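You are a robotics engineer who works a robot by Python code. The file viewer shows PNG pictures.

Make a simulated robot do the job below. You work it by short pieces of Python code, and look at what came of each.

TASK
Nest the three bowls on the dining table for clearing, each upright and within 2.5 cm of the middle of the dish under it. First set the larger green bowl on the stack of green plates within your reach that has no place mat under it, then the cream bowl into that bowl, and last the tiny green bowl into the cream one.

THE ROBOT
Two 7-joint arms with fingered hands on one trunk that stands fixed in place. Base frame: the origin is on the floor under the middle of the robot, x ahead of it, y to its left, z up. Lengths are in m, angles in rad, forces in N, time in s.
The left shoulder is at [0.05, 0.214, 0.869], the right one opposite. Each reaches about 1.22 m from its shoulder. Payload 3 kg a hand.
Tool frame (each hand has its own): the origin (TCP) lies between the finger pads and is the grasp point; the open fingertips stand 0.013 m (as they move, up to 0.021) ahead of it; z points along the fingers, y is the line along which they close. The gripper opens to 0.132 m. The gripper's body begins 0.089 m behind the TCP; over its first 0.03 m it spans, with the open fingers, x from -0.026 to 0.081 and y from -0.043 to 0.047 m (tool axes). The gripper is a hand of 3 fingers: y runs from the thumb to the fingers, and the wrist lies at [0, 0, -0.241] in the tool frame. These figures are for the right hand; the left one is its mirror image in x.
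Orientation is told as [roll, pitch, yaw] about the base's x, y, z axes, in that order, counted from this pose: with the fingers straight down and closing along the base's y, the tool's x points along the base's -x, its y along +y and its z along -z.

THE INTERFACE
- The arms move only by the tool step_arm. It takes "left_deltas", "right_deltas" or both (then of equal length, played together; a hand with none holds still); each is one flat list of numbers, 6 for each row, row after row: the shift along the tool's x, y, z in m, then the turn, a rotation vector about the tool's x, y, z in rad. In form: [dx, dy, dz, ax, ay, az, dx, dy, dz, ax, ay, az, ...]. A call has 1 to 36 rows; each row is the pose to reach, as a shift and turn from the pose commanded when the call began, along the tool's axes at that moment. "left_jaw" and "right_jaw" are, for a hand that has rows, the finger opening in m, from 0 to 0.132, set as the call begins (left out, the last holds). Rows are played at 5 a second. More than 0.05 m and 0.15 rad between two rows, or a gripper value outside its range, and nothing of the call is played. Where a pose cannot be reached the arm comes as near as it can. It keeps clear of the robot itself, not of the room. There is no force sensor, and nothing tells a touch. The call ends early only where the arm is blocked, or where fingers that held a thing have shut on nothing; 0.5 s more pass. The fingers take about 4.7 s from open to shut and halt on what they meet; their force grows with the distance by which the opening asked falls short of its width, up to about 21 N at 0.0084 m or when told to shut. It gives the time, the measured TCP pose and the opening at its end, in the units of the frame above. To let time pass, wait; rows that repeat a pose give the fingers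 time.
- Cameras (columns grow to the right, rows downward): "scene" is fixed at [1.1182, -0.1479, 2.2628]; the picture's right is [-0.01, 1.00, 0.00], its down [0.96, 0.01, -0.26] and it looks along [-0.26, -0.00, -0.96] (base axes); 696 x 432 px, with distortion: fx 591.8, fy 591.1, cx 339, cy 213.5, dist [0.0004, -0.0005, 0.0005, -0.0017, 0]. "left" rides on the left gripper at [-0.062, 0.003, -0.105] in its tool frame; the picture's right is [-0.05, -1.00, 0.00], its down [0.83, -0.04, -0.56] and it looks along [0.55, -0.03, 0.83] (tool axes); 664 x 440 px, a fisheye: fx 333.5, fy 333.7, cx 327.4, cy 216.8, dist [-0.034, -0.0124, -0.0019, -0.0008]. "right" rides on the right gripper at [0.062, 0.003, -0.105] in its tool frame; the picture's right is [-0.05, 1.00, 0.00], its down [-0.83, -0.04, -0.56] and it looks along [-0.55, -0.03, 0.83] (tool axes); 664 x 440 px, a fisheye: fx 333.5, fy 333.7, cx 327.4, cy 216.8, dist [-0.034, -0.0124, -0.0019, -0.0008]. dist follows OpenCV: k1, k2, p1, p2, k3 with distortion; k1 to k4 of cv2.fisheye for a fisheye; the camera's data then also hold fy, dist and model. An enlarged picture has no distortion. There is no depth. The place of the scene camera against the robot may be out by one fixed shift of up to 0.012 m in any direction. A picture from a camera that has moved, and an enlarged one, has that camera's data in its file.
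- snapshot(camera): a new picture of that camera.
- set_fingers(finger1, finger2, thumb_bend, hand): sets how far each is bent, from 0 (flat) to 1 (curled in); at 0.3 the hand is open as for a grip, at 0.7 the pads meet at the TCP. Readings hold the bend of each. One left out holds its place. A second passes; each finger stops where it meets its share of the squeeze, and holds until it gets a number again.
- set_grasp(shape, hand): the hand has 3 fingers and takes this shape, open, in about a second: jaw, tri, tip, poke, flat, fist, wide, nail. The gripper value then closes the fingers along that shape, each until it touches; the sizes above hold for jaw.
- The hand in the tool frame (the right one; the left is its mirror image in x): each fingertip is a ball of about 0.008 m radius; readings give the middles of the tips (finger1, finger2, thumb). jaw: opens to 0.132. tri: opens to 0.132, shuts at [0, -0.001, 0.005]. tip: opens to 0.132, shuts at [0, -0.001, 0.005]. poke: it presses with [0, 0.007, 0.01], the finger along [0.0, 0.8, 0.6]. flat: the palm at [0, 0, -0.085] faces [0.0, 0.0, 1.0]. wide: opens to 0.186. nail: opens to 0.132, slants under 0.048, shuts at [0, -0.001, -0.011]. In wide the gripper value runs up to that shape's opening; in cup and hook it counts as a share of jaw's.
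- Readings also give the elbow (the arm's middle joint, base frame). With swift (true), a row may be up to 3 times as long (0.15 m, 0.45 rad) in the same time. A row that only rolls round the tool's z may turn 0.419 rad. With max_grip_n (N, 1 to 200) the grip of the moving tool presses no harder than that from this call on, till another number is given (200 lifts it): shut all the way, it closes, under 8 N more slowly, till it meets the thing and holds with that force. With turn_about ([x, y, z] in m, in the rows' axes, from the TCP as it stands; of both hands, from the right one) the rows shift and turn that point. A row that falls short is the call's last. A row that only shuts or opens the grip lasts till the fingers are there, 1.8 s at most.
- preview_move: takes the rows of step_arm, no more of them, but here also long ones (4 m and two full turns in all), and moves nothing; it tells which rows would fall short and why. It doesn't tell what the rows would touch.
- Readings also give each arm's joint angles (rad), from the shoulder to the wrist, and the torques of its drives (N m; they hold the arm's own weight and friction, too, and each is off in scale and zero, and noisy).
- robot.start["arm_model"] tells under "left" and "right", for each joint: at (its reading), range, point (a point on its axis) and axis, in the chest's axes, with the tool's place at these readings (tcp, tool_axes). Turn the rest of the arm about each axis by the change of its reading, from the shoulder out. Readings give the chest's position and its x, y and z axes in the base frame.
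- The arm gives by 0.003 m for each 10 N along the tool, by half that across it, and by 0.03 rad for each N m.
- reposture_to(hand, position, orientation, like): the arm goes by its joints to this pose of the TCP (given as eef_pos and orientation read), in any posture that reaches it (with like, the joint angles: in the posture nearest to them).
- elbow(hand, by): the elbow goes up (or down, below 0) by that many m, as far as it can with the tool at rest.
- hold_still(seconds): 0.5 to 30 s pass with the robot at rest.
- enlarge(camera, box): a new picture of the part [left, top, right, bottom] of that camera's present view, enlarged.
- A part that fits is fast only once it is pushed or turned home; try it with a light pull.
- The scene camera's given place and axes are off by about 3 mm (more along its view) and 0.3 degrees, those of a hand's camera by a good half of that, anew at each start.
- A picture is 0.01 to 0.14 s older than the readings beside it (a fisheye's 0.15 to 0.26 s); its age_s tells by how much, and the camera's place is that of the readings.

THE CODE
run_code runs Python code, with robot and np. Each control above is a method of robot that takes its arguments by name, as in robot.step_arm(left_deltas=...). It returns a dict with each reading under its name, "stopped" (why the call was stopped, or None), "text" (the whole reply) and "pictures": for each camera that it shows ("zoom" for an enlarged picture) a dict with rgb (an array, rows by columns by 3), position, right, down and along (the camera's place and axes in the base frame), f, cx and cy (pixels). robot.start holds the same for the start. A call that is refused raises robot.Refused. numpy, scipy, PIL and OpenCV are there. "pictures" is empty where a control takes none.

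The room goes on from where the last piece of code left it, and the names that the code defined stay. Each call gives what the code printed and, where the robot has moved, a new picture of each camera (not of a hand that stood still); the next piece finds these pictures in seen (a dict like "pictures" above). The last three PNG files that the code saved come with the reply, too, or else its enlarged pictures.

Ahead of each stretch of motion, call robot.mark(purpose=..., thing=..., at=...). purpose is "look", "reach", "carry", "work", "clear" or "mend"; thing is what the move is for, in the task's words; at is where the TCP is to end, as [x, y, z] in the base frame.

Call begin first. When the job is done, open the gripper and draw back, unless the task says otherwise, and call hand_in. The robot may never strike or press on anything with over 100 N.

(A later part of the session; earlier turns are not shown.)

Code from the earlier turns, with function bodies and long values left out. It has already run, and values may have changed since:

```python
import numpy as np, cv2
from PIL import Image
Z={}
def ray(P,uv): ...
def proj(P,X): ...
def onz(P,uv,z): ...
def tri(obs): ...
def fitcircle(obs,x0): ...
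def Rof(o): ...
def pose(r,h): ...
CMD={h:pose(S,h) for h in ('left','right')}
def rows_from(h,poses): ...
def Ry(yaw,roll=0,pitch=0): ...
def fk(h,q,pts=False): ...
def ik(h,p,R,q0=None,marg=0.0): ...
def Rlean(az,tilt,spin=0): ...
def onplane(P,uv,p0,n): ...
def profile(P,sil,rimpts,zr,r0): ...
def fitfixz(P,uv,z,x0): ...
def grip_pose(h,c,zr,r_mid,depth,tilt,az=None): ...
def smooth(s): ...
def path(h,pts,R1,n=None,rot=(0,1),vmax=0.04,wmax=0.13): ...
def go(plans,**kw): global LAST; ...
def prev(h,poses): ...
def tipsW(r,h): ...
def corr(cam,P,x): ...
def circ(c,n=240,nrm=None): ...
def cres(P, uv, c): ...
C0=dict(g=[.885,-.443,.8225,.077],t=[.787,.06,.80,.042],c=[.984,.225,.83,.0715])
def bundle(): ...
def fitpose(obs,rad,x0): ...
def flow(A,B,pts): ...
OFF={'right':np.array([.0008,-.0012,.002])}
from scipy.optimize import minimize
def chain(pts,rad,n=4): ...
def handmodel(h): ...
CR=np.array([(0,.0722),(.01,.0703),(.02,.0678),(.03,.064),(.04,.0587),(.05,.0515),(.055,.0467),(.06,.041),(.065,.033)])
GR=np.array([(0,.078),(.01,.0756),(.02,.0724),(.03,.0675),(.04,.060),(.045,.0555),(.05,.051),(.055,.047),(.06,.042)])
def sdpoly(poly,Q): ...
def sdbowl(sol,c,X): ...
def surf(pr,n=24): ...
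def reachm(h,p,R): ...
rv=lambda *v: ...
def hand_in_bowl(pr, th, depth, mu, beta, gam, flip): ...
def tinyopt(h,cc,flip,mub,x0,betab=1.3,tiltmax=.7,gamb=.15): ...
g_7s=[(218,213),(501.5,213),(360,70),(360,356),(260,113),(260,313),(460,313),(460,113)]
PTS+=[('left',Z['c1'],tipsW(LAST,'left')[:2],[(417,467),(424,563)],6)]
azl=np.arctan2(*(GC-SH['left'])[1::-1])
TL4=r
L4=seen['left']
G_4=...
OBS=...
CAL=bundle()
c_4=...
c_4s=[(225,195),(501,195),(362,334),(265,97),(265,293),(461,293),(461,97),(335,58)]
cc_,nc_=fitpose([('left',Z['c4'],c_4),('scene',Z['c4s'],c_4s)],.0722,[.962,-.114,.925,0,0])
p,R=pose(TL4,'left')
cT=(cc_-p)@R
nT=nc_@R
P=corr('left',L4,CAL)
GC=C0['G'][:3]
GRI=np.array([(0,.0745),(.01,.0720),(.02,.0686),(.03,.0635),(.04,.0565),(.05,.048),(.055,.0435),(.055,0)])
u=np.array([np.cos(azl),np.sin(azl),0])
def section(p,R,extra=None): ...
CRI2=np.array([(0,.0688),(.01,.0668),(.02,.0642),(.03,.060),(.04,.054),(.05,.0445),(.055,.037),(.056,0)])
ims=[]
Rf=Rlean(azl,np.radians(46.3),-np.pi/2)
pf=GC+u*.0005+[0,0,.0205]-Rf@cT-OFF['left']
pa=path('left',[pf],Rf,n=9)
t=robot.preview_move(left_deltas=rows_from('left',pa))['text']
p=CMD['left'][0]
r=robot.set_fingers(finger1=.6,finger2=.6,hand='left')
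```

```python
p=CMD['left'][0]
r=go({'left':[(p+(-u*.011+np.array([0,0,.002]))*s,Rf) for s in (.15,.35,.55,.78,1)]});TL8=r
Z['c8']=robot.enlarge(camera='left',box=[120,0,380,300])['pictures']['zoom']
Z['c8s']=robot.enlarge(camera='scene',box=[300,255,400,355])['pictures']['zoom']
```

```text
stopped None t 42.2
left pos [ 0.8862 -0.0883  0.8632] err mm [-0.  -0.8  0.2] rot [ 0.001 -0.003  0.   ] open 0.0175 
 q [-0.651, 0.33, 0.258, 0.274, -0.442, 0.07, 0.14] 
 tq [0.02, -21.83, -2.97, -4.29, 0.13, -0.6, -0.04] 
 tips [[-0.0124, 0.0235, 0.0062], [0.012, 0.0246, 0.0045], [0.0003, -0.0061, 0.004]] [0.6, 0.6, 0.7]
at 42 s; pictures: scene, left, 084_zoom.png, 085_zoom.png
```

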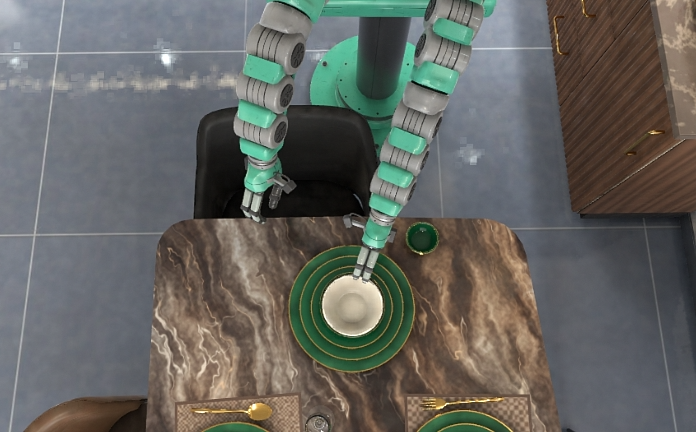

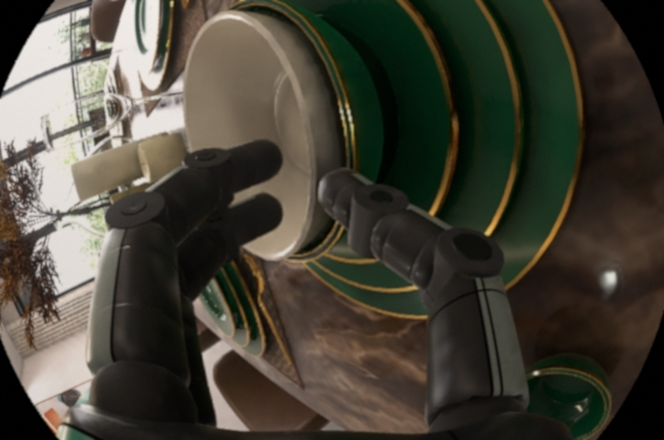

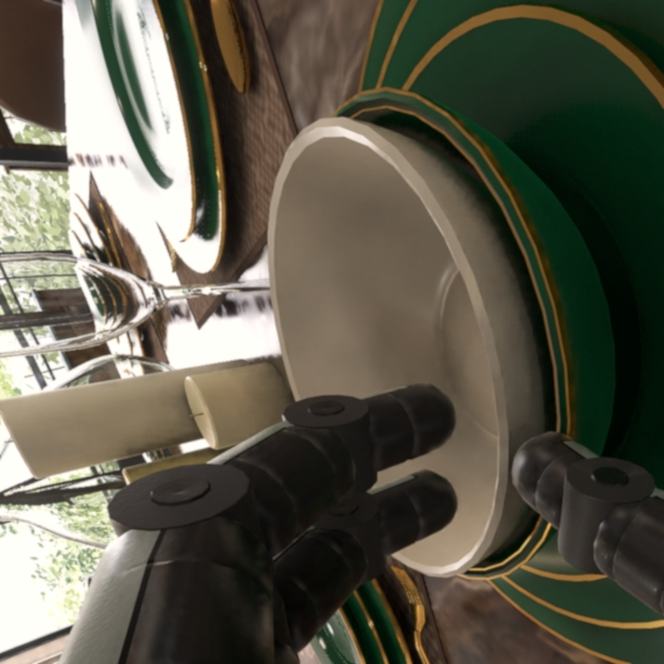

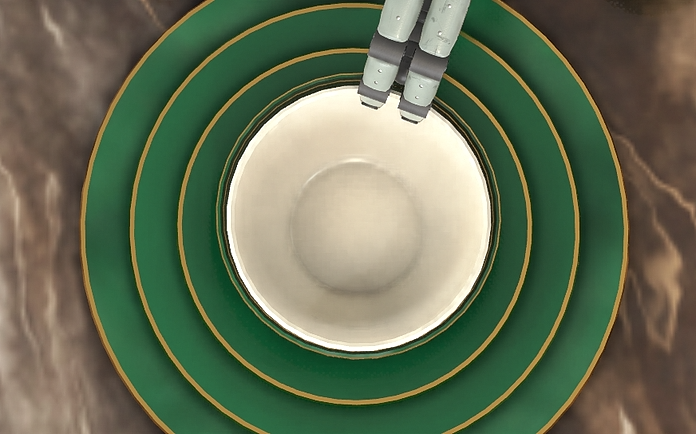

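```python
c_8=[(338,117),(315,121),(296,137),(280,166),(271,205),(268,255),(273,315),(286,374),(369,125),(402,150),(434,189),(463,244),(488,305),(504,370),(510,435),(507,492),(496,538),(474,567),(444,577),(415,570)]
c_8s=[(227,218),(492,218),(360,85),(360,351),(266,124),(266,312),(453,312),(453,124)]
CC,nCC=fitpose([('left',Z['c8'],c_8),('scene',Z['c8s'],c_8s)],.0722,[.962,-.114,.86,0,0])
print(tipsW(TL8,'left')-CC)
WL=np.array([.70,.30,1.02])
robot.mark(purpose='clear',thing='cream bowl',at=[float(a) for a in WL])
p0=CMD['left'][0]
pa=path('left',[p0-u*.05+[0,0,.085],WL+[.05,-.16,0],WL],Rlean(.1,np.radians(22),-np.pi/2),n=16,rot=(.1,1))
t=robot.preview_move(left_deltas=rows_from('left',pa))['text'];print(t)
if t.startswith('every row') and nCC[2]>.995: r=go({'left':pa})
```

```text
centre [ 0.9661 -0.1139  0.8589] normal [-0.012 -0.005  1.   ] tilt 0.7 rms 0.00021
[[-0.06458202  0.00694641  0.01701554]
 [-0.05671718  0.03005295  0.01893701]
 [-0.08101987  0.02635832 -0.00286572]]
every row is in reach
left fingertips at the last pose, as now bent (base frame): [[0.726, 0.291, 1.024], [0.724, 0.315, 1.024], [0.697, 0.3, 1.014]]
stopped None t 45.8
left pos [0.7014 0.3002 1.0206] err mm [1.4 0.2 0.6] rot [-0.002 -0.001 -0.001] open 0.0171 
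 q [-0.288, 0.113, 0.367, 0.342, -0.806, 0.337, 0.291] 
 tq [0.11, -14.36, -6.4, -3.0, -0.16, -0.17, 0.06] 
 tips [[-0.0124, 0.0235, 0.0062], [0.012, 0.0246, 0.0045], [0.0003, -0.0061, 0.004]] [0.6, 0.6, 0.7]
at 46 s; pictures: scene, left
```

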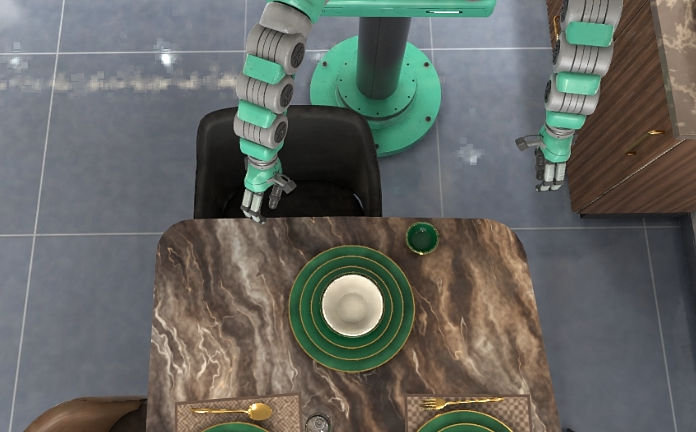

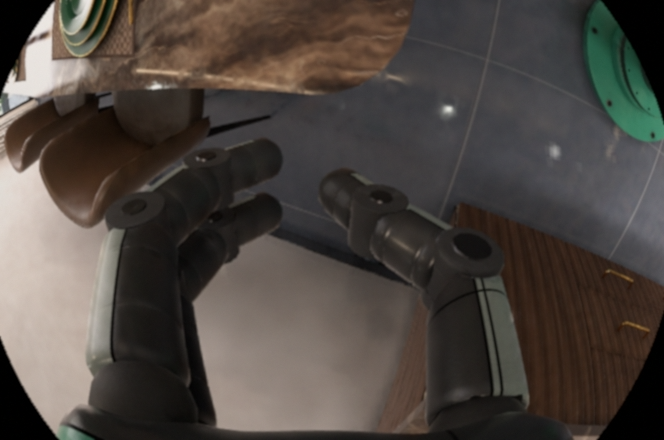

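```python
CSOL=np.vstack([CRI2[:-1],[(.0555,-.05),(.2,-.05),(.2,.3),(.056,.3),(.056,.081),(.013,.081),(0,.0722)]])
TR=np.array([(0,.0422),(.005,.0412),(.01,.0396),(.015,.0376),(.02,.0351),(.025,.0317),(.03,.0268),(.0345,.020)]);TS=surf(TR,36)
TRI=np.array([(0,.0382),(.005,.037),(.01,.0354),(.015,.0333),(.02,.0306),(.025,.027),(.028,.0235)])
TSOL=np.vstack([TRI,[(.028,-.02),(.0345,-.02)],TR[::-1]])
HM=handmodel('right')
def tcfg(x):
    Rb=rv(x[3],x[4],0)@rv(0,0,x[5]); pb=CC+x[:3]*.05
    ph,Rh=hand_in_bowl(TR,.0055,x[6]*.05,x[7],x[8],x[9],0)
    return pb,Rb,pb+Rb@ph,Rb@Rh,ph,Rh
def tfinal(pb,Rb):
    n=Rb[:,2]; d=np.r_[n[:2],0]/np.hypot(*n[:2]); e=d-n*(d@n); e/=np.linalg.norm(e)
    return (pb-n*.0345+e*.02-d*.02-CC)[:2]
def tcon(x):
    pb,Rb,p,R,ph,Rh=tcfg(x); tips=ph+HM[[0,12,24],:3]@Rh.T
    return np.r_[sdbowl(CSOL,CC,p+HM[:,:3]@R.T)-HM[:,3]-.003,sdbowl(CSOL,CC,pb+TS@Rb.T).reshape(8,-1).min(1),reachm('right',p,R)-.005,-tips[:,2]-.0035,.006-np.linalg.norm(tfinal(pb,Rb))]*100
def tf(x):
    pb,Rb=tcfg(x)[:2]; return ((pb+Rb@[0,0,-.02])[2]-(CC[2]-.0555+.0145))*100+.5*x[8]**2+2*x[9]**2
SOL=[]
for yaw,b,tx in ((1.5,-.7,-.4),(1.2,-.5,-.4),(-1.3,.7,.4),(-1.,.5,.4)):
  for mub in ((.03,.2),(.12,.2)):
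    s=minimize(tf,np.array([0,.3*np.sign(yaw),-.2,tx,0,yaw,.28,.13,b,0]),constraints=dict(type='ineq',fun=tcon),bounds=[(-.6,.6)]*2+[(-1,1),(-.8,.8),(-.8,.8),(-4,4),(.12,.45),mub,(-1.2,1.2),(-.1,.1)],method='SLSQP',options=dict(maxiter=200))
    x=s.x;pb,Rb,p,R,ph,Rh=tcfg(x);SOL.append(x)
    print(round(s.fun,2),tcon(x).min().round(3),'off',(x[:3]*50).round(),'tilt',x[3:5].round(2),'yaw',x[5].round(2),'dep',(x[6]*50).round(1),'mu,b,g',x[7:].round(2),'z',R[:,2].round(2),'final',tfinal(pb,Rb).round(3))
    print('   tips z',(ph+HM[[0,12,24],:3]@Rh.T)[:,2].round(4),'clear of tiny',((sdbowl(TSOL,np.zeros(3),ph+HM[:,:3]@Rh.T)-HM[:,3])[[0,1,2,3,4,5,12,13,14,15,16,17,24,25,26,27,28]]*1e3).round())
```

```text
1.01 -0.0 off [ -9.  17. -15.] tilt [-0.43 -0.39] yaw 1.52 dep 12.0 mu,b,g [ 0.03 -0.47  0.02] z [ 0.77  0.01 -0.64] final [0.006 0.001]
   tips z [-0.0135 -0.0035 -0.0152] clear of tiny [-1.  1.  3.  4.  6.  9. -2.  2.  6. 11. 16. 21. -2.  1.  4.  7. 11.]
1.03 -0.0 off [ -5.  19. -15.] tilt [-0.5 -0.3] yaw 1.42 dep 13.4 mu,b,g [ 0.12 -0.52 -0.03] z [ 0.76  0.01 -0.64] final [ 0.006 -0.   ]
   tips z [-0.0147 -0.0035 -0.0173] clear of tiny [-2. -0.  1.  1.  2.  6. -1.  2.  5. 10. 14. 19. -2.  1.  5.  8. 12.]
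1.01 -0.0 off [ -9.  17. -15.] tilt [-0.43 -0.39] yaw 1.52 dep 12.0 mu,b,g [ 0.03 -0.47  0.02] z [ 0.77  0.   -0.64] final [0.006 0.001]
   tips z [-0.0135 -0.0035 -0.0152] clear of tiny [-1.  1.  3.  4.  6.  9. -2.  2.  6. 11. 16. 21. -2.  1.  4.  7. 11.]
1.02 -0.0 off [-12.  16. -15.] tilt [-0.51 -0.28] yaw 1.43 dep 13.2 mu,b,g [ 0.12 -0.5  -0.  ] z [ 0.73 -0.   -0.68] final [-0.001 -0.004]
   tips z [-0.0141 -0.0035 -0.0171] clear of tiny [-2.  0.  1.  2.  3.  7. -1.  2.  5. 10. 14. 20. -2.  1.  5.  8. 12.]
1.0 -0.0 off [-10. -17. -15.] tilt [ 0.51 -0.28] yaw -1.31 dep 11.8 mu,b,g [ 0.03  0.45 -0.04] z [ 0.73  0.17 -0.67] final [0.001 0.002]
   tips z [-0.0035 -0.0129 -0.015 ] clear of tiny [-2.  1.  5. 10. 16. 21. -1.  2.  4.  5.  7. 10. -2.  1.  4.  7. 11.]
1.02 -0.0 off [ -8. -18. -15.] tilt [ 0.56 -0.16] yaw -1.21 dep 13.2 mu,b,g [0.12 0.5  0.  ] z [ 0.72  0.16 -0.68] final [-0.002  0.003]
   tips z [-0.0035 -0.0141 -0.0171] clear of tiny [-1.  2.  5. 10. 14. 20. -2.  0.  1.  2.  3.  7. -2.  1.  5.  8. 12.]
1.0 -0.0 off [-10. -17. -15.] tilt [ 0.51 -0.28] yaw -1.31 dep 11.8 mu,b,g [ 0.03  0.45 -0.04] z [ 0.73  0.17 -0.67] final [0.001 0.002]
   tips z [-0.0035 -0.0129 -0.015 ] clear of tiny [-2.  1.  5. 10. 16. 21. -1.  2.  4.  5.  7. 10. -2.  1.  4.  7. 11.]
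1.02 -0.0 off [ -8. -18. -15.] tilt [ 0.56 -0.16] yaw -1.21 dep 13.2 mu,b,g [0.12 0.5  0.  ] z [ 0.72  0.16 -0.68] final [-0.002  0.003]
   tips z [-0.0035 -0.0141 -0.0171] clear of tiny [-1.  2.  5. 10. 14. 20. -2.  0.  1.  2.  3.  7. -2.  1.  5.  8. 12.]
at 46 s; pictures: none, as the robot has not moved
```

```python
ph,Rh=hand_in_bowl(TR,.0055,.014,.12,-.52,0,0)
zb=Rh[:,2]; yawb=.30-np.arctan2(zb[1],zb[0]); Rb=rv(0,0,yawb)
TC=C0['t'][:3]
pt,Rt=TC+Rb@ph,Rb@Rh
print(yawb,pt,Rt.round(2),reachm('right',pt,Rt))
X=pt+HM[:,:3]@Rt.T;print('lowest',(X[:,2]-HM[:,3]).min(),(X[24:36,2]-HM[24:36,3]).round(3))
app=Rb@np.array([-np.sin(.35),0,np.cos(.35)])
pre=pt+app*.052
OFF['right']=np.array([.0005,-.002,.0015])
pa=path('right',[[.75,-.05,.98],pre+app*.07,pre-OFF['right']],Rt,n=17)
t=robot.preview_move(right_deltas=rows_from('right',pa+[(pt,Rt)]))['text'];print(t)
if t.startswith('every row'):
    robot.mark(purpose='reach',thing='tiny green bowl',at=[float(a) for a in pt])
    r=go({'right':pa},right_jaw=.022);T9=r
    Z['t9']=robot.enlarge(camera='right',box=[220,20,460,260])['pictures']['zoom']
    Z['t9s']=robot.enlarge(camera='scene',box=[382,188,462,268])['pictures']['zoom']
```

```text
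1.1286127250271907 [0.77058409 0.03150736 0.78489046] [[-0.7   0.32  0.64]
 [ 0.55  0.81  0.2 ]
 [-0.46  0.49 -0.74]] 0.12090908420730428
lowest 0.7695080200761379 [0.77  0.772 0.775 0.778 0.78  0.782 0.783 0.784 0.785 0.795 0.806 0.816]
every row is in reach
right fingertips at the last pose, as now bent (base frame): [[0.774, 0.057, 0.789], [0.791, 0.044, 0.8], [0.766, 0.011, 0.771]]
stopped None t 49.7
right pos [0.7629 0.0177 0.8335] err mm [0.4 0.3 1.3] rot [-0.005 -0.003  0.001] open 0.0218 
 q [0.075, 0.213, -0.513, 0.419, 2.117, 0.127, -2.11] 
 tq [0.83, -13.04, 5.87, -2.0, 0.6, -0.13, -0.17] 
 tips [[0.0123, 0.019, 0.0054], [-0.0118, 0.0189, 0.0052], [0.0, -0.0197, 0.0041]] [0.63, 0.64, 0.64]
at 50 s; pictures: scene, right, 092_zoom.png, 093_zoom.png
```

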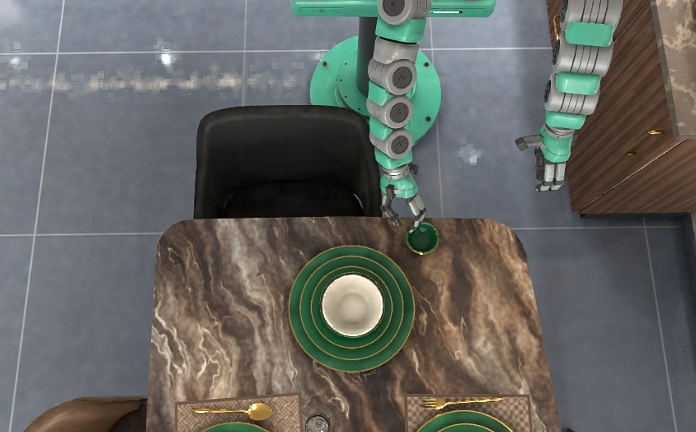

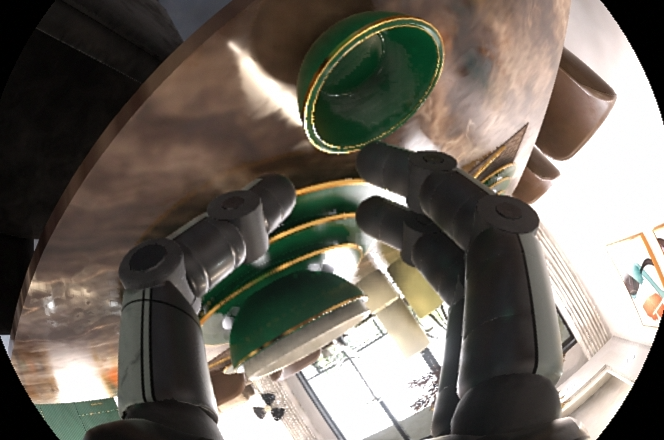

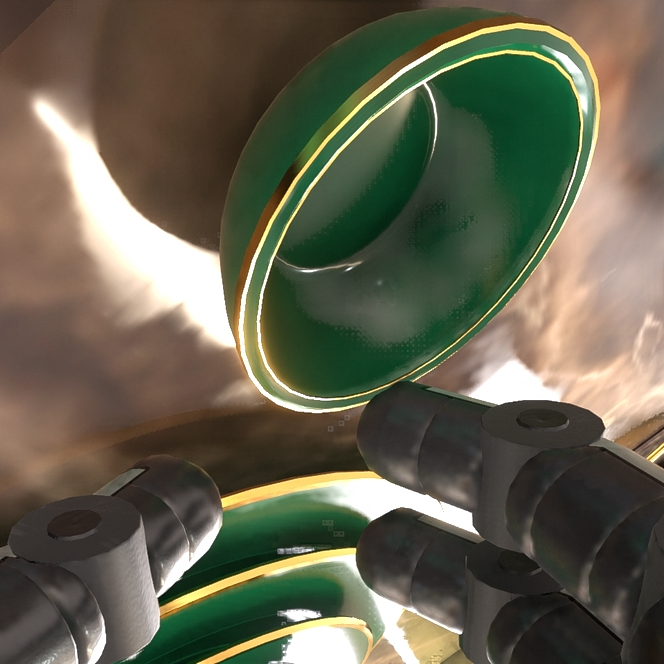

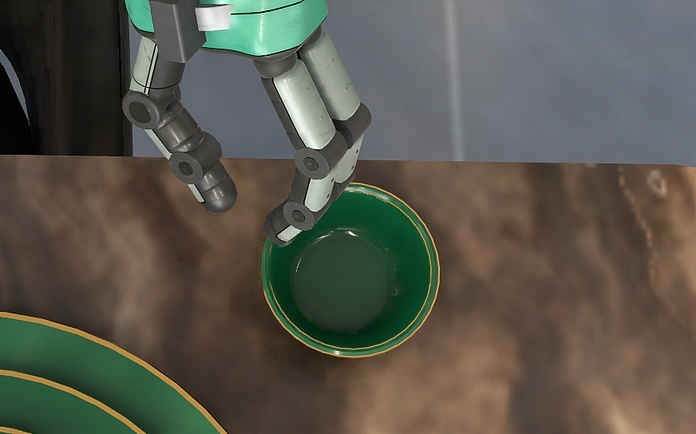

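```python
t_9=[(516,22),(550,28),(574,44),(592,69),(599,101),(594,150),(577,200),(550,252),(514,300),(474,341),(428,373),(346,408),(311,412),(280,404),(257,385),(243,355),(240,320),(246,275),(265,222),(296,175),(340,124),(388,80),(432,51),(475,32)]
OBS+=[('t','right',Z['t9'],t_9),('tb','right',Z['t9'],[(424,84),(436,118),(430,160),(400,215),(350,258),(310,269),(280,263)]),
      ('tb','scene',Z['t'],[(345,163),(276,229),(412,228),(343,296),(296,183),(392,182)]),
      ('ti','right',Z['t9'],[(515,52),(557,63),(581,110),(566,190),(510,285),(440,351),(350,396),(292,393),(262,355),(264,285),(305,200),(375,117),(450,67)]),
      ('ti','scene',Z['t'],[(243,215),(459,215),(351,321),(350,109)])]
C0.update(tb=[.788,.064,.767,.024],ti=[.788,.064,.795,.038])
PTS+=[('right',Z['t9'],tipsW(T9,'right'),[(409,434),(402,552),(168,508)],8),('scene',Z['t9s'],tipsW(T9,'right')[2:],[(219,196)],3)]
CAL=bundle()
print(proj(corr('right',Z['t9'],CAL),tipsW(T9,'right')),proj(corr('scene',Z['t9s'],CAL),tipsW(T9,'right')))
print(tri([(corr('scene',Z['g'],CAL),(96,88)),(corr('right',Z['re'],CAL),(50,167))]))
```

```text
rms 0.8704957791648956 [[ 0.0083 -0.0022 -0.0019 -0.0074 -0.003   0.0043]
 [ 0.001  -0.0017 -0.0005 -0.0049 -0.0021 -0.0042]
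 [ 0.0004  0.0008 -0.0021 -0.0005  0.0007  0.    ]]
G [ 0.9621 -0.1134  0.8455  0.0779] [0.0007 0.0005 0.0011 0.0003]
Gb [ 0.9622 -0.1126  0.7943  0.0415] [0.0007 0.0005 0.0012 0.0003]
c [0.9861 0.2277 0.825  0.0721] [0.0009 0.0006 0.0008 0.0003]
cb [0.9862 0.2284 0.7699 0.0371] [0.001  0.0007 0.0011 0.0003]
g [ 0.8882 -0.4439  0.8209  0.0781] [0.0005 0.0005 0.0008 0.0002]
gb [ 0.8874 -0.4445  0.7656  0.0437] [0.0006 0.0005 0.0009 0.0003]
p [ 0.9628 -0.1145  0.8021  0.0989] [0.0006 0.0005 0.0012 0.0003]
pb [ 0.9627 -0.1152  0.7865  0.0591] [0.0007 0.0005 0.0017 0.0003]
pw [ 0.9628 -0.1146  0.7985  0.0668] [0.0007 0.0006 0.0017 0.0004]
t [0.7886 0.0644 0.7949 0.0422] [0.0007 0.0005 0.0007 0.0002]
tb [0.7879 0.0651 0.7662 0.024 ] [0.0008 0.0005 0.0009 0.0003]
ti [0.7886 0.0646 0.7943 0.0381] [0.0008 0.0006 0.0007 0.0003]
[[410.99687534 421.45756914]
 [405.25671992 549.19306211]
 [177.08489158 503.02418108]] [[308.40712325 197.75395491]
 [282.79572158 227.32559438]
 [222.09026737 194.34934065]]
(array([ 0.81303791, -0.59079691,  0.76209874]), [np.float64(0.00018992607739257345), np.float64(0.0001899260773924457)])
at 50 s; pictures: none, as the robot has not moved
```

```python
TC=C0['t'][:3]; OFF['right']=np.array([.0004,0,.0015])
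pt=TC+Rb@ph-OFF['right']
robot.mark(purpose='reach',thing='tiny green bowl',at=[float(a) for a in pt])
r=go({'right':path('right',[pt],Rt,n=6)})
r=go({'right':[CMD['right']]},right_jaw=0.0,max_grip_n=16);T10=r
print(tipsW(r,'right')-TC)
Z['t10']=robot.enlarge(camera='right',box=[260,20,520,280])['pictures']['zoom']
Z['t10s']=robot.enlarge(camera='scene',box=[382,188,462,268])['pictures']['zoom']
```

```text
stopped None t 51.3
right pos [0.7701 0.0303 0.7838] err mm [-0.2 -1.4  1.1] rot [-0.003  0.001  0.001] open 0.0215 
 q [0.084, 0.253, -0.517, 0.403, 2.293, 0.101, -2.286] 
 tq [0.83, -13.46, 4.78, -2.43, 0.53, 0.15, -0.11] 
 tips [[0.0123, 0.019, 0.0054], [-0.0118, 0.0189, 0.0052], [0.0, -0.0197, 0.0041]] [0.63, 0.64, 0.64]
stopped None t 52.7
right pos [0.7706 0.0311 0.784 ] err mm [ 0.3 -0.6  1.3] rot [-0.003 -0.     0.003] open 0.0039 
 q [0.084, 0.253, -0.517, 0.401, 2.29, 0.099, -2.286] 
 tq [1.2, -12.88, 4.66, -0.83, 0.51, -0.24, 0.03] 
 tips [[0.0129, 0.0125, 0.0047], [-0.0122, 0.0093, 0.0048], [0.0004, -0.0072, 0.003]] [0.68, 0.7, 0.71]
[[-0.02005154 -0.01512806 -0.01406279]
 [-0.00347112 -0.03156287 -0.00430334]
 [-0.01868811 -0.03831589 -0.0168369 ]]
at 53 s; pictures: scene, right, 097_zoom.png, 098_zoom.png
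```

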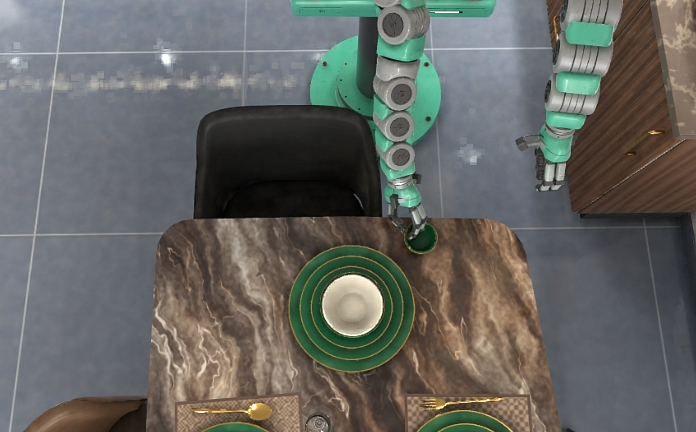

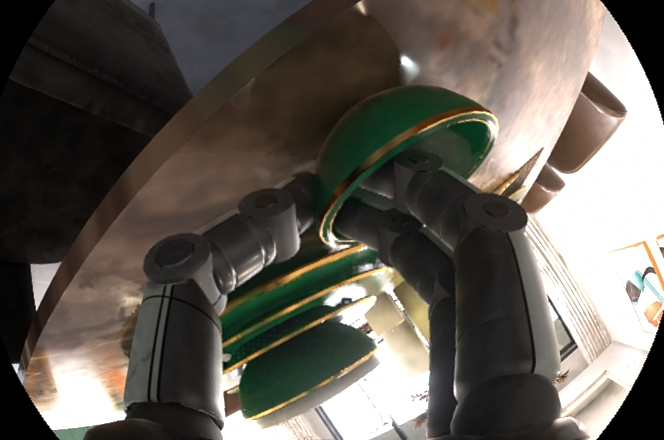

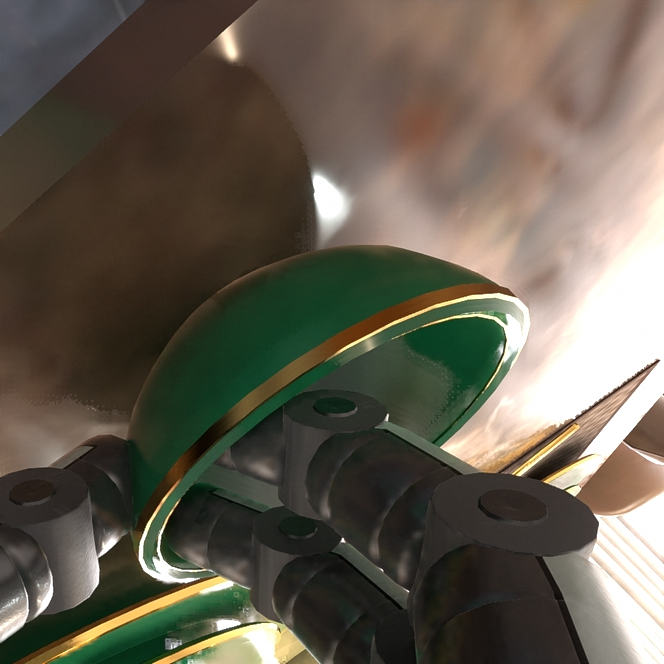

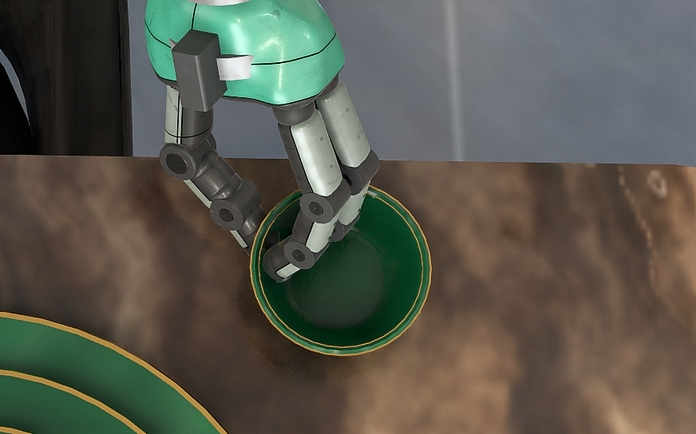

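```python
t_10=[(500,294),(517,298),(529,315),(527,337),(517,364),(490,403),(455,438),(465,299),(420,313),(370,335),(320,362),(270,397),(220,441),(180,484),(152,522),(140,550),(145,570),(165,582),(200,581)]
t_10s=[(249,268),(431,268),(340,355),(276,330),(405,330),(405,207),(277,206)]
ct,nt=fitpose([('right',Z['t10'],t_10),('scene',Z['t10s'],t_10s)],.0422,[.788,.062,.795,0,0])
print(((tipsW(T10,'right')-ct)@nt).round(4))
p,R=pose(T10,'right'); cT=(ct-p)@R; nT=nt@R;print(cT,nT,'planned',-ph@Rh,Rh[2])
CC,nCC=fitpose([('left',Z['c8'],c_8),('scene',Z['c8s'],c_8s)],.0722,[.962,-.114,.86,0,0])
def place_opt(cT,nT,marg=.003,show=True):
    a=np.cross([0,0,1],nT); RbT=cv2.Rodrigues(a/np.linalg.norm(a)*np.arccos(nT[2]))[0]
    _,_,pi,Ri,_,_=tcfg(SOL[3])
    def cf(x):
        p=pi+x[:3]*.05;R=rv(*x[3:])@Ri; return p+R@cT,R@RbT,p,R
    def con(x):
        pb,Rb,p,R=cf(x)
        return np.r_[sdbowl(CSOL,CC,p+HM[:,:3]@R.T)-HM[:,3]-marg,sdbowl(CSOL,CC,pb+TS@Rb.T).reshape(8,-1).min(1),reachm('right',p,R)-.006,.005-np.linalg.norm(tfinal(pb,Rb))]*100
    def f(x):
        pb,Rb=cf(x)[:2]; return ((pb+Rb@[0,0,-.02])[2]-(CC[2]-.0555+.0145))*100+.02*(x**2).sum()
    s=minimize(f,np.zeros(6),constraints=dict(type='ineq',fun=con),method='SLSQP',options=dict(maxiter=200))
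    pb,Rb,p,R=cf(s.x)
    print('settle cm',round(s.fun,2),'con',con(s.x).min().round(3),'bowl',((pb-CC)*1e3).round(),'n',Rb[:,2].round(2),'final',tfinal(pb,Rb).round(3),'tcp',p.round(4),'\n',R.round(2),reachm('right',p,R))
    return p,R
pf,Rf=place_opt(cT,nT)
```

```text
centre [0.7884 0.0595 0.797 ] normal [-0.021 -0.07   0.997] tilt 4.2 rms 0.00025
[-0.015  -0.0045 -0.0162]
[-0.00267305  0.03502624  0.00741648] [-0.47715139  0.42846012 -0.76729947] planned [0.00058129 0.03751618 0.01004628] [-0.45591517  0.49007162 -0.74294762]
centre [ 0.9663 -0.1138  0.8585] normal [-0.011 -0.004  1.   ] tilt 0.7 rms 0.00019
settle cm 1.29 con -0.0 bowl [ -7.  14. -11.] n [-0.28  0.43  0.85] final [ 0.004 -0.003] tcp [ 0.9521 -0.1345  0.8507] 
 [[-0.65 -0.02  0.76]
 [-0.02  1.    0.  ]
 [-0.76 -0.01 -0.65]] 0.005999999992682081
at 53 s; pictures: none, as the robot has not moved
```

```python
OFF['right']=np.array([.0008,-.0013,.001])
p0=CMD['right'][0]; pc=pf+[-.003,0,.052]-OFF['right']
pa=path('right',[p0+[0,0,.13],p0+[.03,-.03,.17],pc+[-.03,.03,.05],pc],Rf,n=19,rot=(.25,1))
for p,R in pa[::2]:
    X=p+HM[:,:3]@R.T
    print((p+R@cT).round(3),reachm('right',p,R).round(3),(sdbowl(CSOL,CC,X)-HM[:,3]).min().round(3),sdbowl(CSOL,CC,(p+R@cT)[None]).round(3)-.043)
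t=robot.preview_move(right_deltas=rows_from('right',pa+[(pf,Rf)]))['text'];print(t)
if t.startswith('every row'):
    robot.mark(purpose='carry',thing='tiny green bowl',at=[float(a) for a in pf])
    r=go({'right':pa});T11=r
    Z['t11']=robot.enlarge(camera='right',box=[260,20,520,280])['pictures']['zoom']
    Z['t11s']=robot.enlarge(camera='scene',box=[300,255,400,355])['pictures']['zoom']
```

```text
[0.788 0.06  0.798] 0.121 -0.032 [-0.047]
[0.788 0.06  0.819] 0.125 -0.012 [-0.026]
[0.792 0.057 0.856] 0.128 0.025 [0.01]
[0.803 0.046 0.899] 0.124 0.069 [0.053]
[0.831 0.02  0.931] 0.106 0.104 [0.085]
[ 0.868 -0.014  0.941] 0.08 0.08 [0.064]
[ 0.904 -0.048  0.936] 0.055 0.059 [0.037]
[ 0.932 -0.075  0.923] 0.033 0.049 [0.024]
[ 0.95  -0.093  0.907] 0.019 0.047 [0.021]
[ 0.955 -0.098  0.898] 0.015 0.044 [0.021]
every row is in reach
right fingertips at the last pose, as now bent (base frame): [[0.949, -0.124, 0.839], [0.964, -0.127, 0.858], [0.955, -0.143, 0.85]]
stopped None t 56.9
right pos [ 0.9503 -0.1349  0.9018] err mm [ 2.  -1.7  0.1] rot [-0.003 -0.001 -0.003] open 0.0039 
 q [0.429, 0.323, -0.424, 0.22, 0.197, 0.103, -1.244] 
 tq [1.01, -18.84, 6.12, -7.3, 0.12, -1.27, -0.03] 
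 tips [[0.0129, 0.0125, 0.0047], [-0.0122, 0.0093, 0.0048], [0.0004, -0.0072, 0.003]] [0.68, 0.7, 0.71]
at 57 s; pictures: scene, right, 102_zoom.png, 103_zoom.png
```

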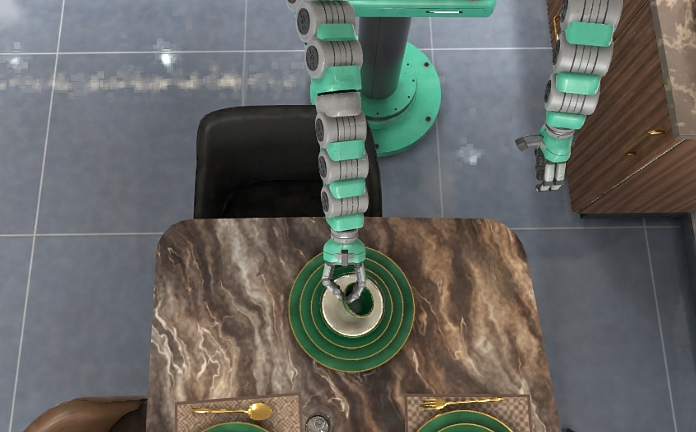

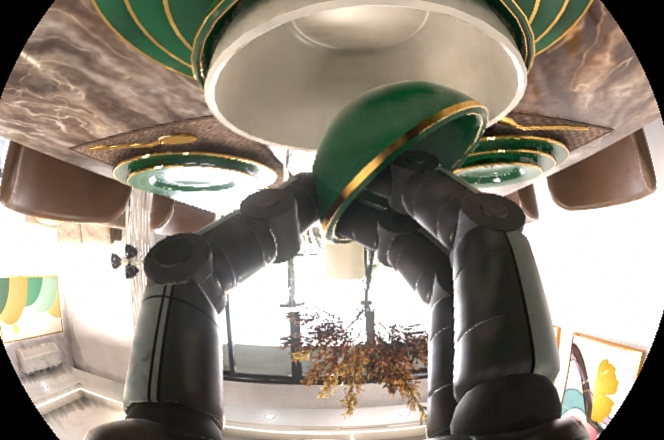

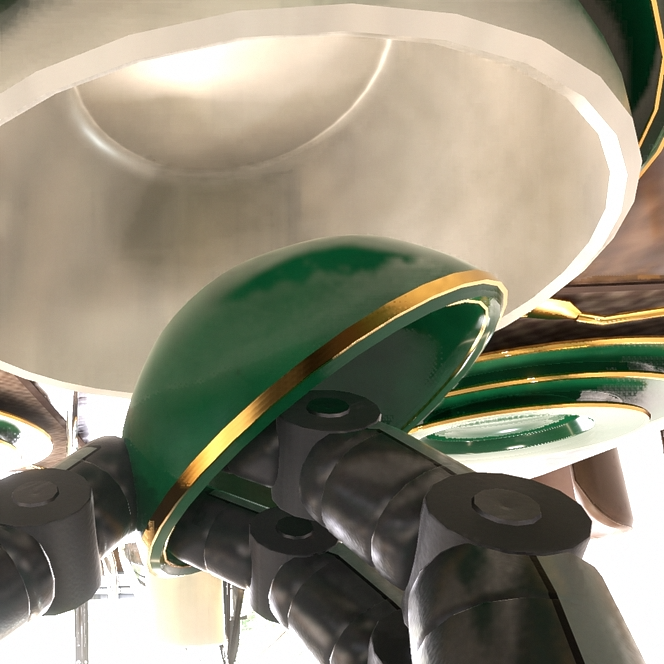

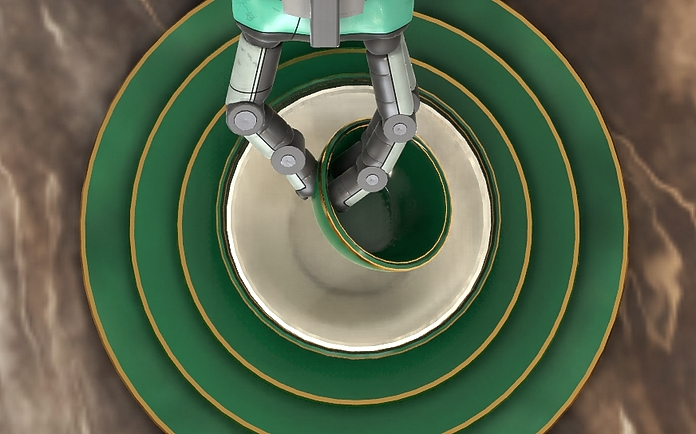

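```python
V11=seen['right']
t_11=[(484,280),(499,283),(507,297),(504,319),(493,346),(467,386),(432,424),(453,287),(412,308),(365,335),(318,369),(270,410),(225,453),(188,495),(162,533),(149,562),(155,575),(180,575)]
t_11s=[(318,175),(451,213),(400,270),(368,119),(432,153),(437,255),(332,135),(345,239)]
ct,nt=fitpose([('right',Z['t11'],t_11),('scene',Z['t11s'],t_11s)],.0422,[.957,-.1,.9,-.45,-.3])
print(((tipsW(T11,'right')-ct)@nt).round(4))
p,R=pose(T11,'right'); cT=(ct-p)@R; nT=nt@R;print(cT,nT)
C_11=[(0,92),(80,55),(170,27),(260,10),(352,4),(450,14),(530,37),(590,72),(630,115),(641,165),(632,205),(606,250),(565,292),(520,320),(100,394),(20,371)]
fitpose([('right',Z['t11'],C_11),('right',V11,[(204,88),(527,78)]),('scene',Z['c8s'],c_8s)],.0722,[.962,-.114,.86,0,0])
CC,nCC=fitpose([('right',Z['t11'],C_11),('left',Z['c8'],c_8),('scene',Z['c8s'],c_8s)],.0722,[.962,-.114,.86,0,0])
print(fitcircle([(corr('right',Z['t11'],CAL),[(390,42),(375,85),(340,122),(290,155),(220,176),(150,172),(105,145),(78,100)]),(corr('scene',Z['c8s'],CAL),[(358,160),(291,227),(426,227),(358,295)])],[.96,-.11,.8,.037]))
Ps=corr('scene',Z['t11s'],CAL)
for x,uv in ((-.021,[(399,127),(372,179)]),(-.011,[(244,118),(288,160)])):
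    print(((onplane(Ps,uv,p+R[:,0]*x,R[:,0])-p)@R).round(4).tolist())
pf,Rf=place_opt(cT,nT,.003)
pf,Rf=place_opt(cT,nT,.002)
X=pf+HM[:,:3]@Rf.T;print(((sdbowl(CSOL,CC,X)-HM[:,3])*1e3).round())
a=np.cross([0,0,1],nT); RbT=cv2.Rodrigues(a/np.linalg.norm(a)*np.arccos(nT[2]))[0]
print((sdbowl(CSOL,CC,pf+Rf@cT+TS@(Rf@RbT).T).reshape(8,-1).min(1)*1e3).round(1))
```

```text
centre [ 0.9579 -0.0996  0.8957] normal [-0.234  0.52   0.822] tilt 34.8 rms 0.00062
[-0.0147 -0.0042 -0.0176]
[-0.00097197  0.03524511  0.0100016 ] [-0.48839231  0.51411355 -0.70509589]
centre [ 0.9667 -0.1144  0.8577] normal [-0.003  0.002  1.   ] tilt 0.2 rms 0.00046
centre [ 0.9668 -0.1141  0.8579] normal [-0.009  0.001  1.   ] tilt 0.5 rms 0.00043
(array([ 0.9669, -0.1153,  0.8017,  0.0375]), np.float64(0.00136))
[[-0.021, 0.0397, -0.0435], [-0.021, 0.026, -0.0119]]
[[-0.011, -0.0403, -0.0438], [-0.011, -0.0176, -0.0178]]
settle cm 1.1 con -0.0 bowl [ -5.  18. -13.] n [-0.24  0.5   0.83] final [ 0.005 -0.002] tcp [ 0.9537 -0.1313  0.8496] 
 [[-0.64 -0.01  0.77]
 [ 0.    1.    0.02]
 [-0.77  0.02 -0.64]] 0.005999997277439051
settle cm 0.97 con -0.0 bowl [ -5.  18. -15.] n [-0.24  0.5   0.83] final [ 0.005 -0.002] tcp [ 0.9537 -0.1311  0.8483] 
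 [[-0.63 -0.01  0.77]
 [ 0.    1.    0.02]
 [-0.77  0.02 -0.63]] 0.005999999993611338
[ 25.  28.  29.  27.  23.  18.  12.   6.   2.   6.  14.  24.  44.  47.
  49.  46.  41.  36.  31.  27.  25.  27.  33.  40.  29.  26.  22.  17.
  13.   6.   2.   2.   5.  14.  24.  34.  41.  35.  38.  41.  88.  87.
 132.]
[0.8 1.3 2.  3.  3.4 2.  0.6 0.7]
at 57 s; pictures: none, as the robot has not moved
```

```python
OFF['right']=np.array([.0014,-.0016,.0007])
pa=path('right',[pf-OFF['right']],Rf,n=8)
t=robot.preview_move(right_deltas=rows_from('right',pa))['text'];print(t)
if t.startswith('every row'):
    robot.mark(purpose='carry',thing='tiny green bowl',at=[float(a) for a in pf])
    r=go({'right':pa});T12=r
    p,R=pose(r,'right');X=p+HM[:,:3]@R.T;print(((sdbowl(CSOL,CC,X)-HM[:,3])*1e3).min(),(sdbowl(CSOL,CC,p+R@cT+TS@(R@RbT).T).reshape(8,-1).min(1)*1e3).round(1))
    Z['t12']=robot.enlarge(camera='right',box=[100,60,560,340])['pictures']['zoom']
    Z['t12s']=robot.enlarge(camera='scene',box=[300,255,400,355])['pictures']['zoom']
```

```text
every row is in reach
right fingertips at the last pose, as now bent (base frame): [[0.949, -0.119, 0.837], [0.965, -0.122, 0.855], [0.956, -0.138, 0.847]]
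stopped None t 58.9
right pos [ 0.9547 -0.1313  0.8505] err mm [ 2.4 -1.8  2.9] rot [ 0.005 -0.001 -0.   ] open 0.0035 
 q [0.391, 0.351, -0.407, 0.236, -0.052, 0.059, -1.012] 
 tq [0.91, -14.99, 2.82, -3.39, 0.33, -0.5, -0.07] 
 tips [[0.012, 0.0118, 0.0042], [-0.0122, 0.0093, 0.0048], [0.0004, -0.0072, 0.003]] [0.68, 0.7, 0.71]
4.065183318170627 [2.3 3.1 3.8 4.9 5.4 4.1 2.7 2.8]
at 59 s; pictures: scene, right, 107_zoom.png, 108_zoom.png
```

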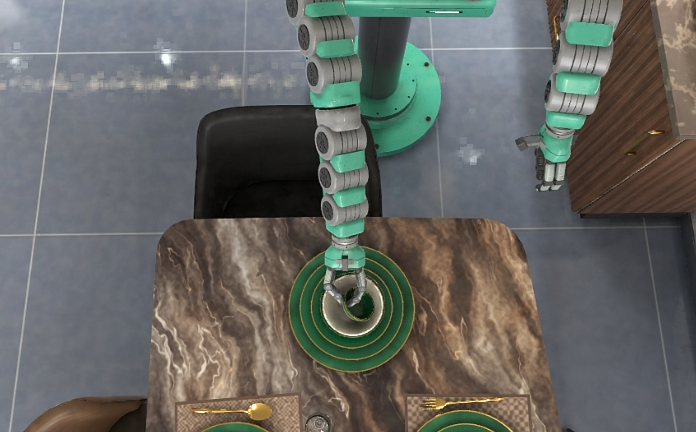

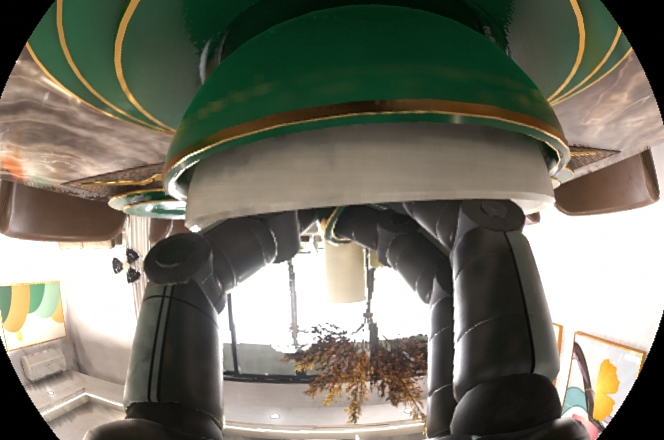

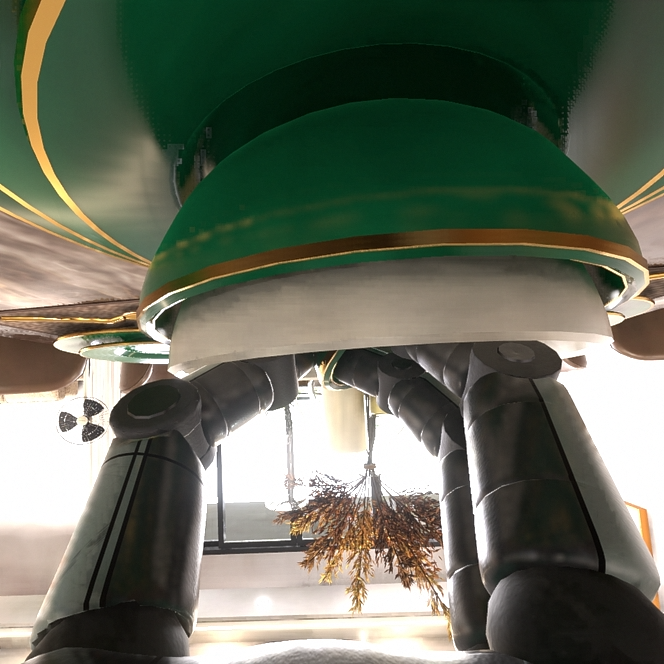

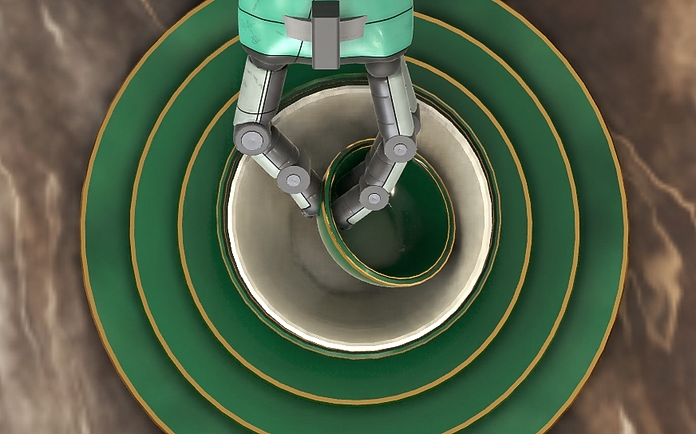

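```python
def hm_open(w):
    s=(w-.004)/.037;L=lambda a,b:np.array(a)*(1-s)+np.array(b)*s;o=[]
    for x in (.012,-.012): o+=chain([L((x,.010,.005),(x,.0285,.005)),L((x,.026,-.013),(x,.043,-.014)),L((x,.040,-.043),(x,.052,-.045)),(x,.033,-.095)],[.008,.0095,.0115,.012],8)
    o+=chain([L((0,-.008,.004),(0,-.029,.004)),L((0,-.018,-.018),(0,-.036,-.018)),L((0,-.0405,-.043),(0,-.053,-.045)),(0,-.033,-.095)],[.008,.010,.012,.013],8)
    return np.array(o)
p,R=pose(T12,'right')
steps=[(0,0,.0015),(0,0,.003),(0,0,.005),(0,-.001,.007),(0,-.002,.010),(0,-.003,.014),(-.002,-.003,.022),(-.006,-.003,.035)]
for i,d in enumerate(steps):
    w=min(.004+.0056*(i+1),.044);H=hm_open(w);X=p+d+H[:,:3]@R.T;c=(sdbowl(CSOL,CC,X)-H[:,3])*1e3
    print(round(w,3),c[:24].min().round(1),c[48:].min().round(1),'thumb',((X[48]-CC)*1e3).round(),'f1',((X[0]-CC)*1e3).round())
```

```text
0.01 4.8 4.4 thumb [ -9. -28.  -9.] f1 [-16.  -4. -18.]
0.015 5.6 4.9 thumb [ -9. -32.  -7.] f1 [-16.  -1. -17.]
0.021 7.0 5.8 thumb [ -9. -35.  -5.] f1 [-16.   1. -15.]
0.026 8.4 6.3 thumb [ -9. -39.  -3.] f1 [-16.   3. -13.]
0.032 10.7 7.5 thumb [ -9. -43.  -0.] f1 [-16.   5. -10.]
0.038 13.8 8.8 thumb [ -9. -47.   4.] f1 [-16.   7.  -6.]
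0.043 18.8 12.4 thumb [-11. -50.  12.] f1 [-18.  10.   2.]
0.044 27.4 21.3 thumb [-15. -51.  25.] f1 [-22.  10.  15.]
at 59 s; pictures: none, as the robot has not moved
```

```python
WR=np.array([.76,-.28,1.0])
robot.mark(purpose='clear',thing='tiny green bowl',at=[float(a) for a in WR])
p0,Rr=CMD['right']
steps=[(0,0,.001),(0,0,.0025),(0,0,.004),(0,-.001,.006),(0,-.002,.008),(0,-.003,.011),(-.001,-.003,.017),(-.003,-.003,.028)]
pa=[(p0+d,Rr) for d in steps]
keep=CMD['right'];CMD['right']=pa[-1]
pa+=path('right',[pa[-1][0]+[-.02,0,.08],WR+[.06,.06,0],WR],Rlean(-.08,np.radians(30),-.3),n=13,rot=(.15,1))[1:]
CMD['right']=keep
t=robot.preview_move(right_deltas=rows_from('right',pa))['text'];print(t)
if t.startswith('every row'):
    r=go({'right':pa},right_jaw=.06)
    Z['fs']=robot.enlarge(camera='scene',box=[312,265,392,345])['pictures']['zoom']
    Z['fp']=robot.enlarge(camera='scene',box=[280,235,424,380])['pictures']['zoom']
```

```text
every row is in reach
right fingertips at the last pose, as now bent (base frame): [[0.757, -0.266, 0.994], [0.776, -0.277, 1.004], [0.76, -0.288, 0.998]]
stopped None t 63.4
right pos [ 0.7603 -0.2838  1.0036] err mm [ 0.3 -3.8  3.6] rot [-0.002  0.001 -0.002] open 0.0603 
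 q [0.506, 0.141, -0.365, 0.344, 0.885, 0.267, -1.67] 
 tq [-0.08, -13.46, 5.5, -3.15, 0.6, -0.91, -0.05] 
 tips [[0.0119, 0.039, 0.0046], [-0.0126, 0.038, 0.0051], [-0.0008, -0.0389, 0.0043]] [0.52, 0.52, 0.52]
at 63 s; pictures: scene, right, 112_zoom.png, 113_zoom.png
```

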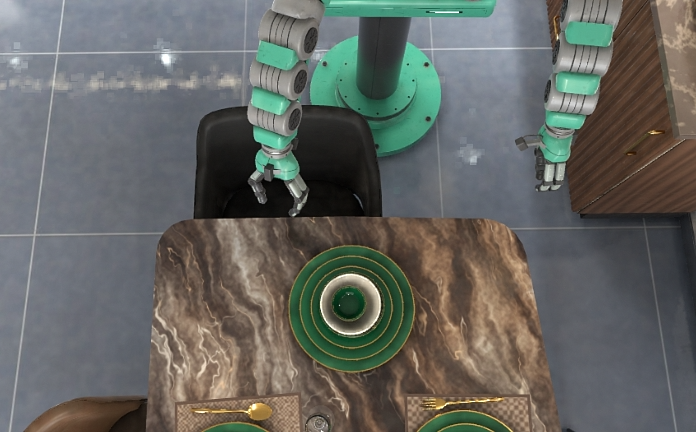

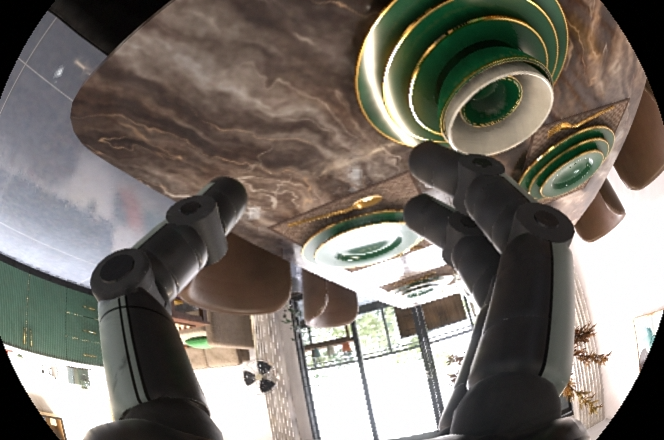

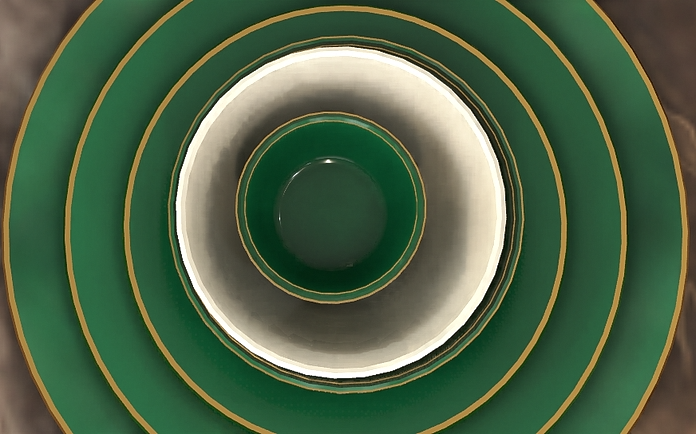

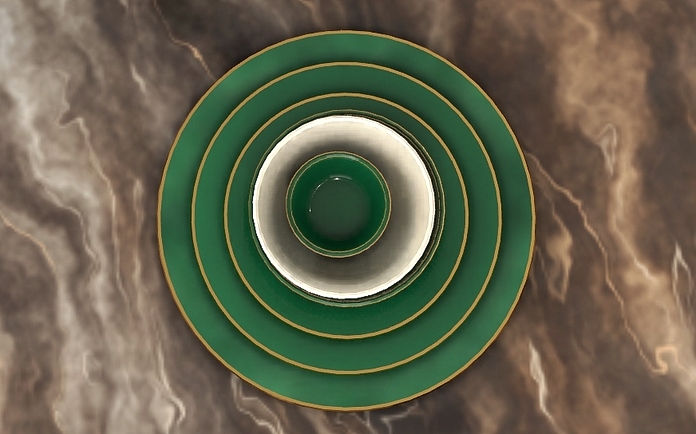

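```python
Z['fr']=robot.enlarge(camera='right',box=[430,45,565,165])['pictures']['zoom']
Z['fs2']=robot.enlarge(camera='scene',box=[312,265,392,345])['pictures']['zoom']
print(flow(Z['fs'],Z['fs2'],[(237,208),(331,114),(425,208),(331,302),(178,212)]))
```

```text
[[-0.    0.02]
 [ 0.01 -0.  ]
 [ 0.    0.01]
 [-0.02  0.  ]
 [ 0.    0.03]]
at 63 s; pictures: 115_zoom.png, 116_zoom.png
```

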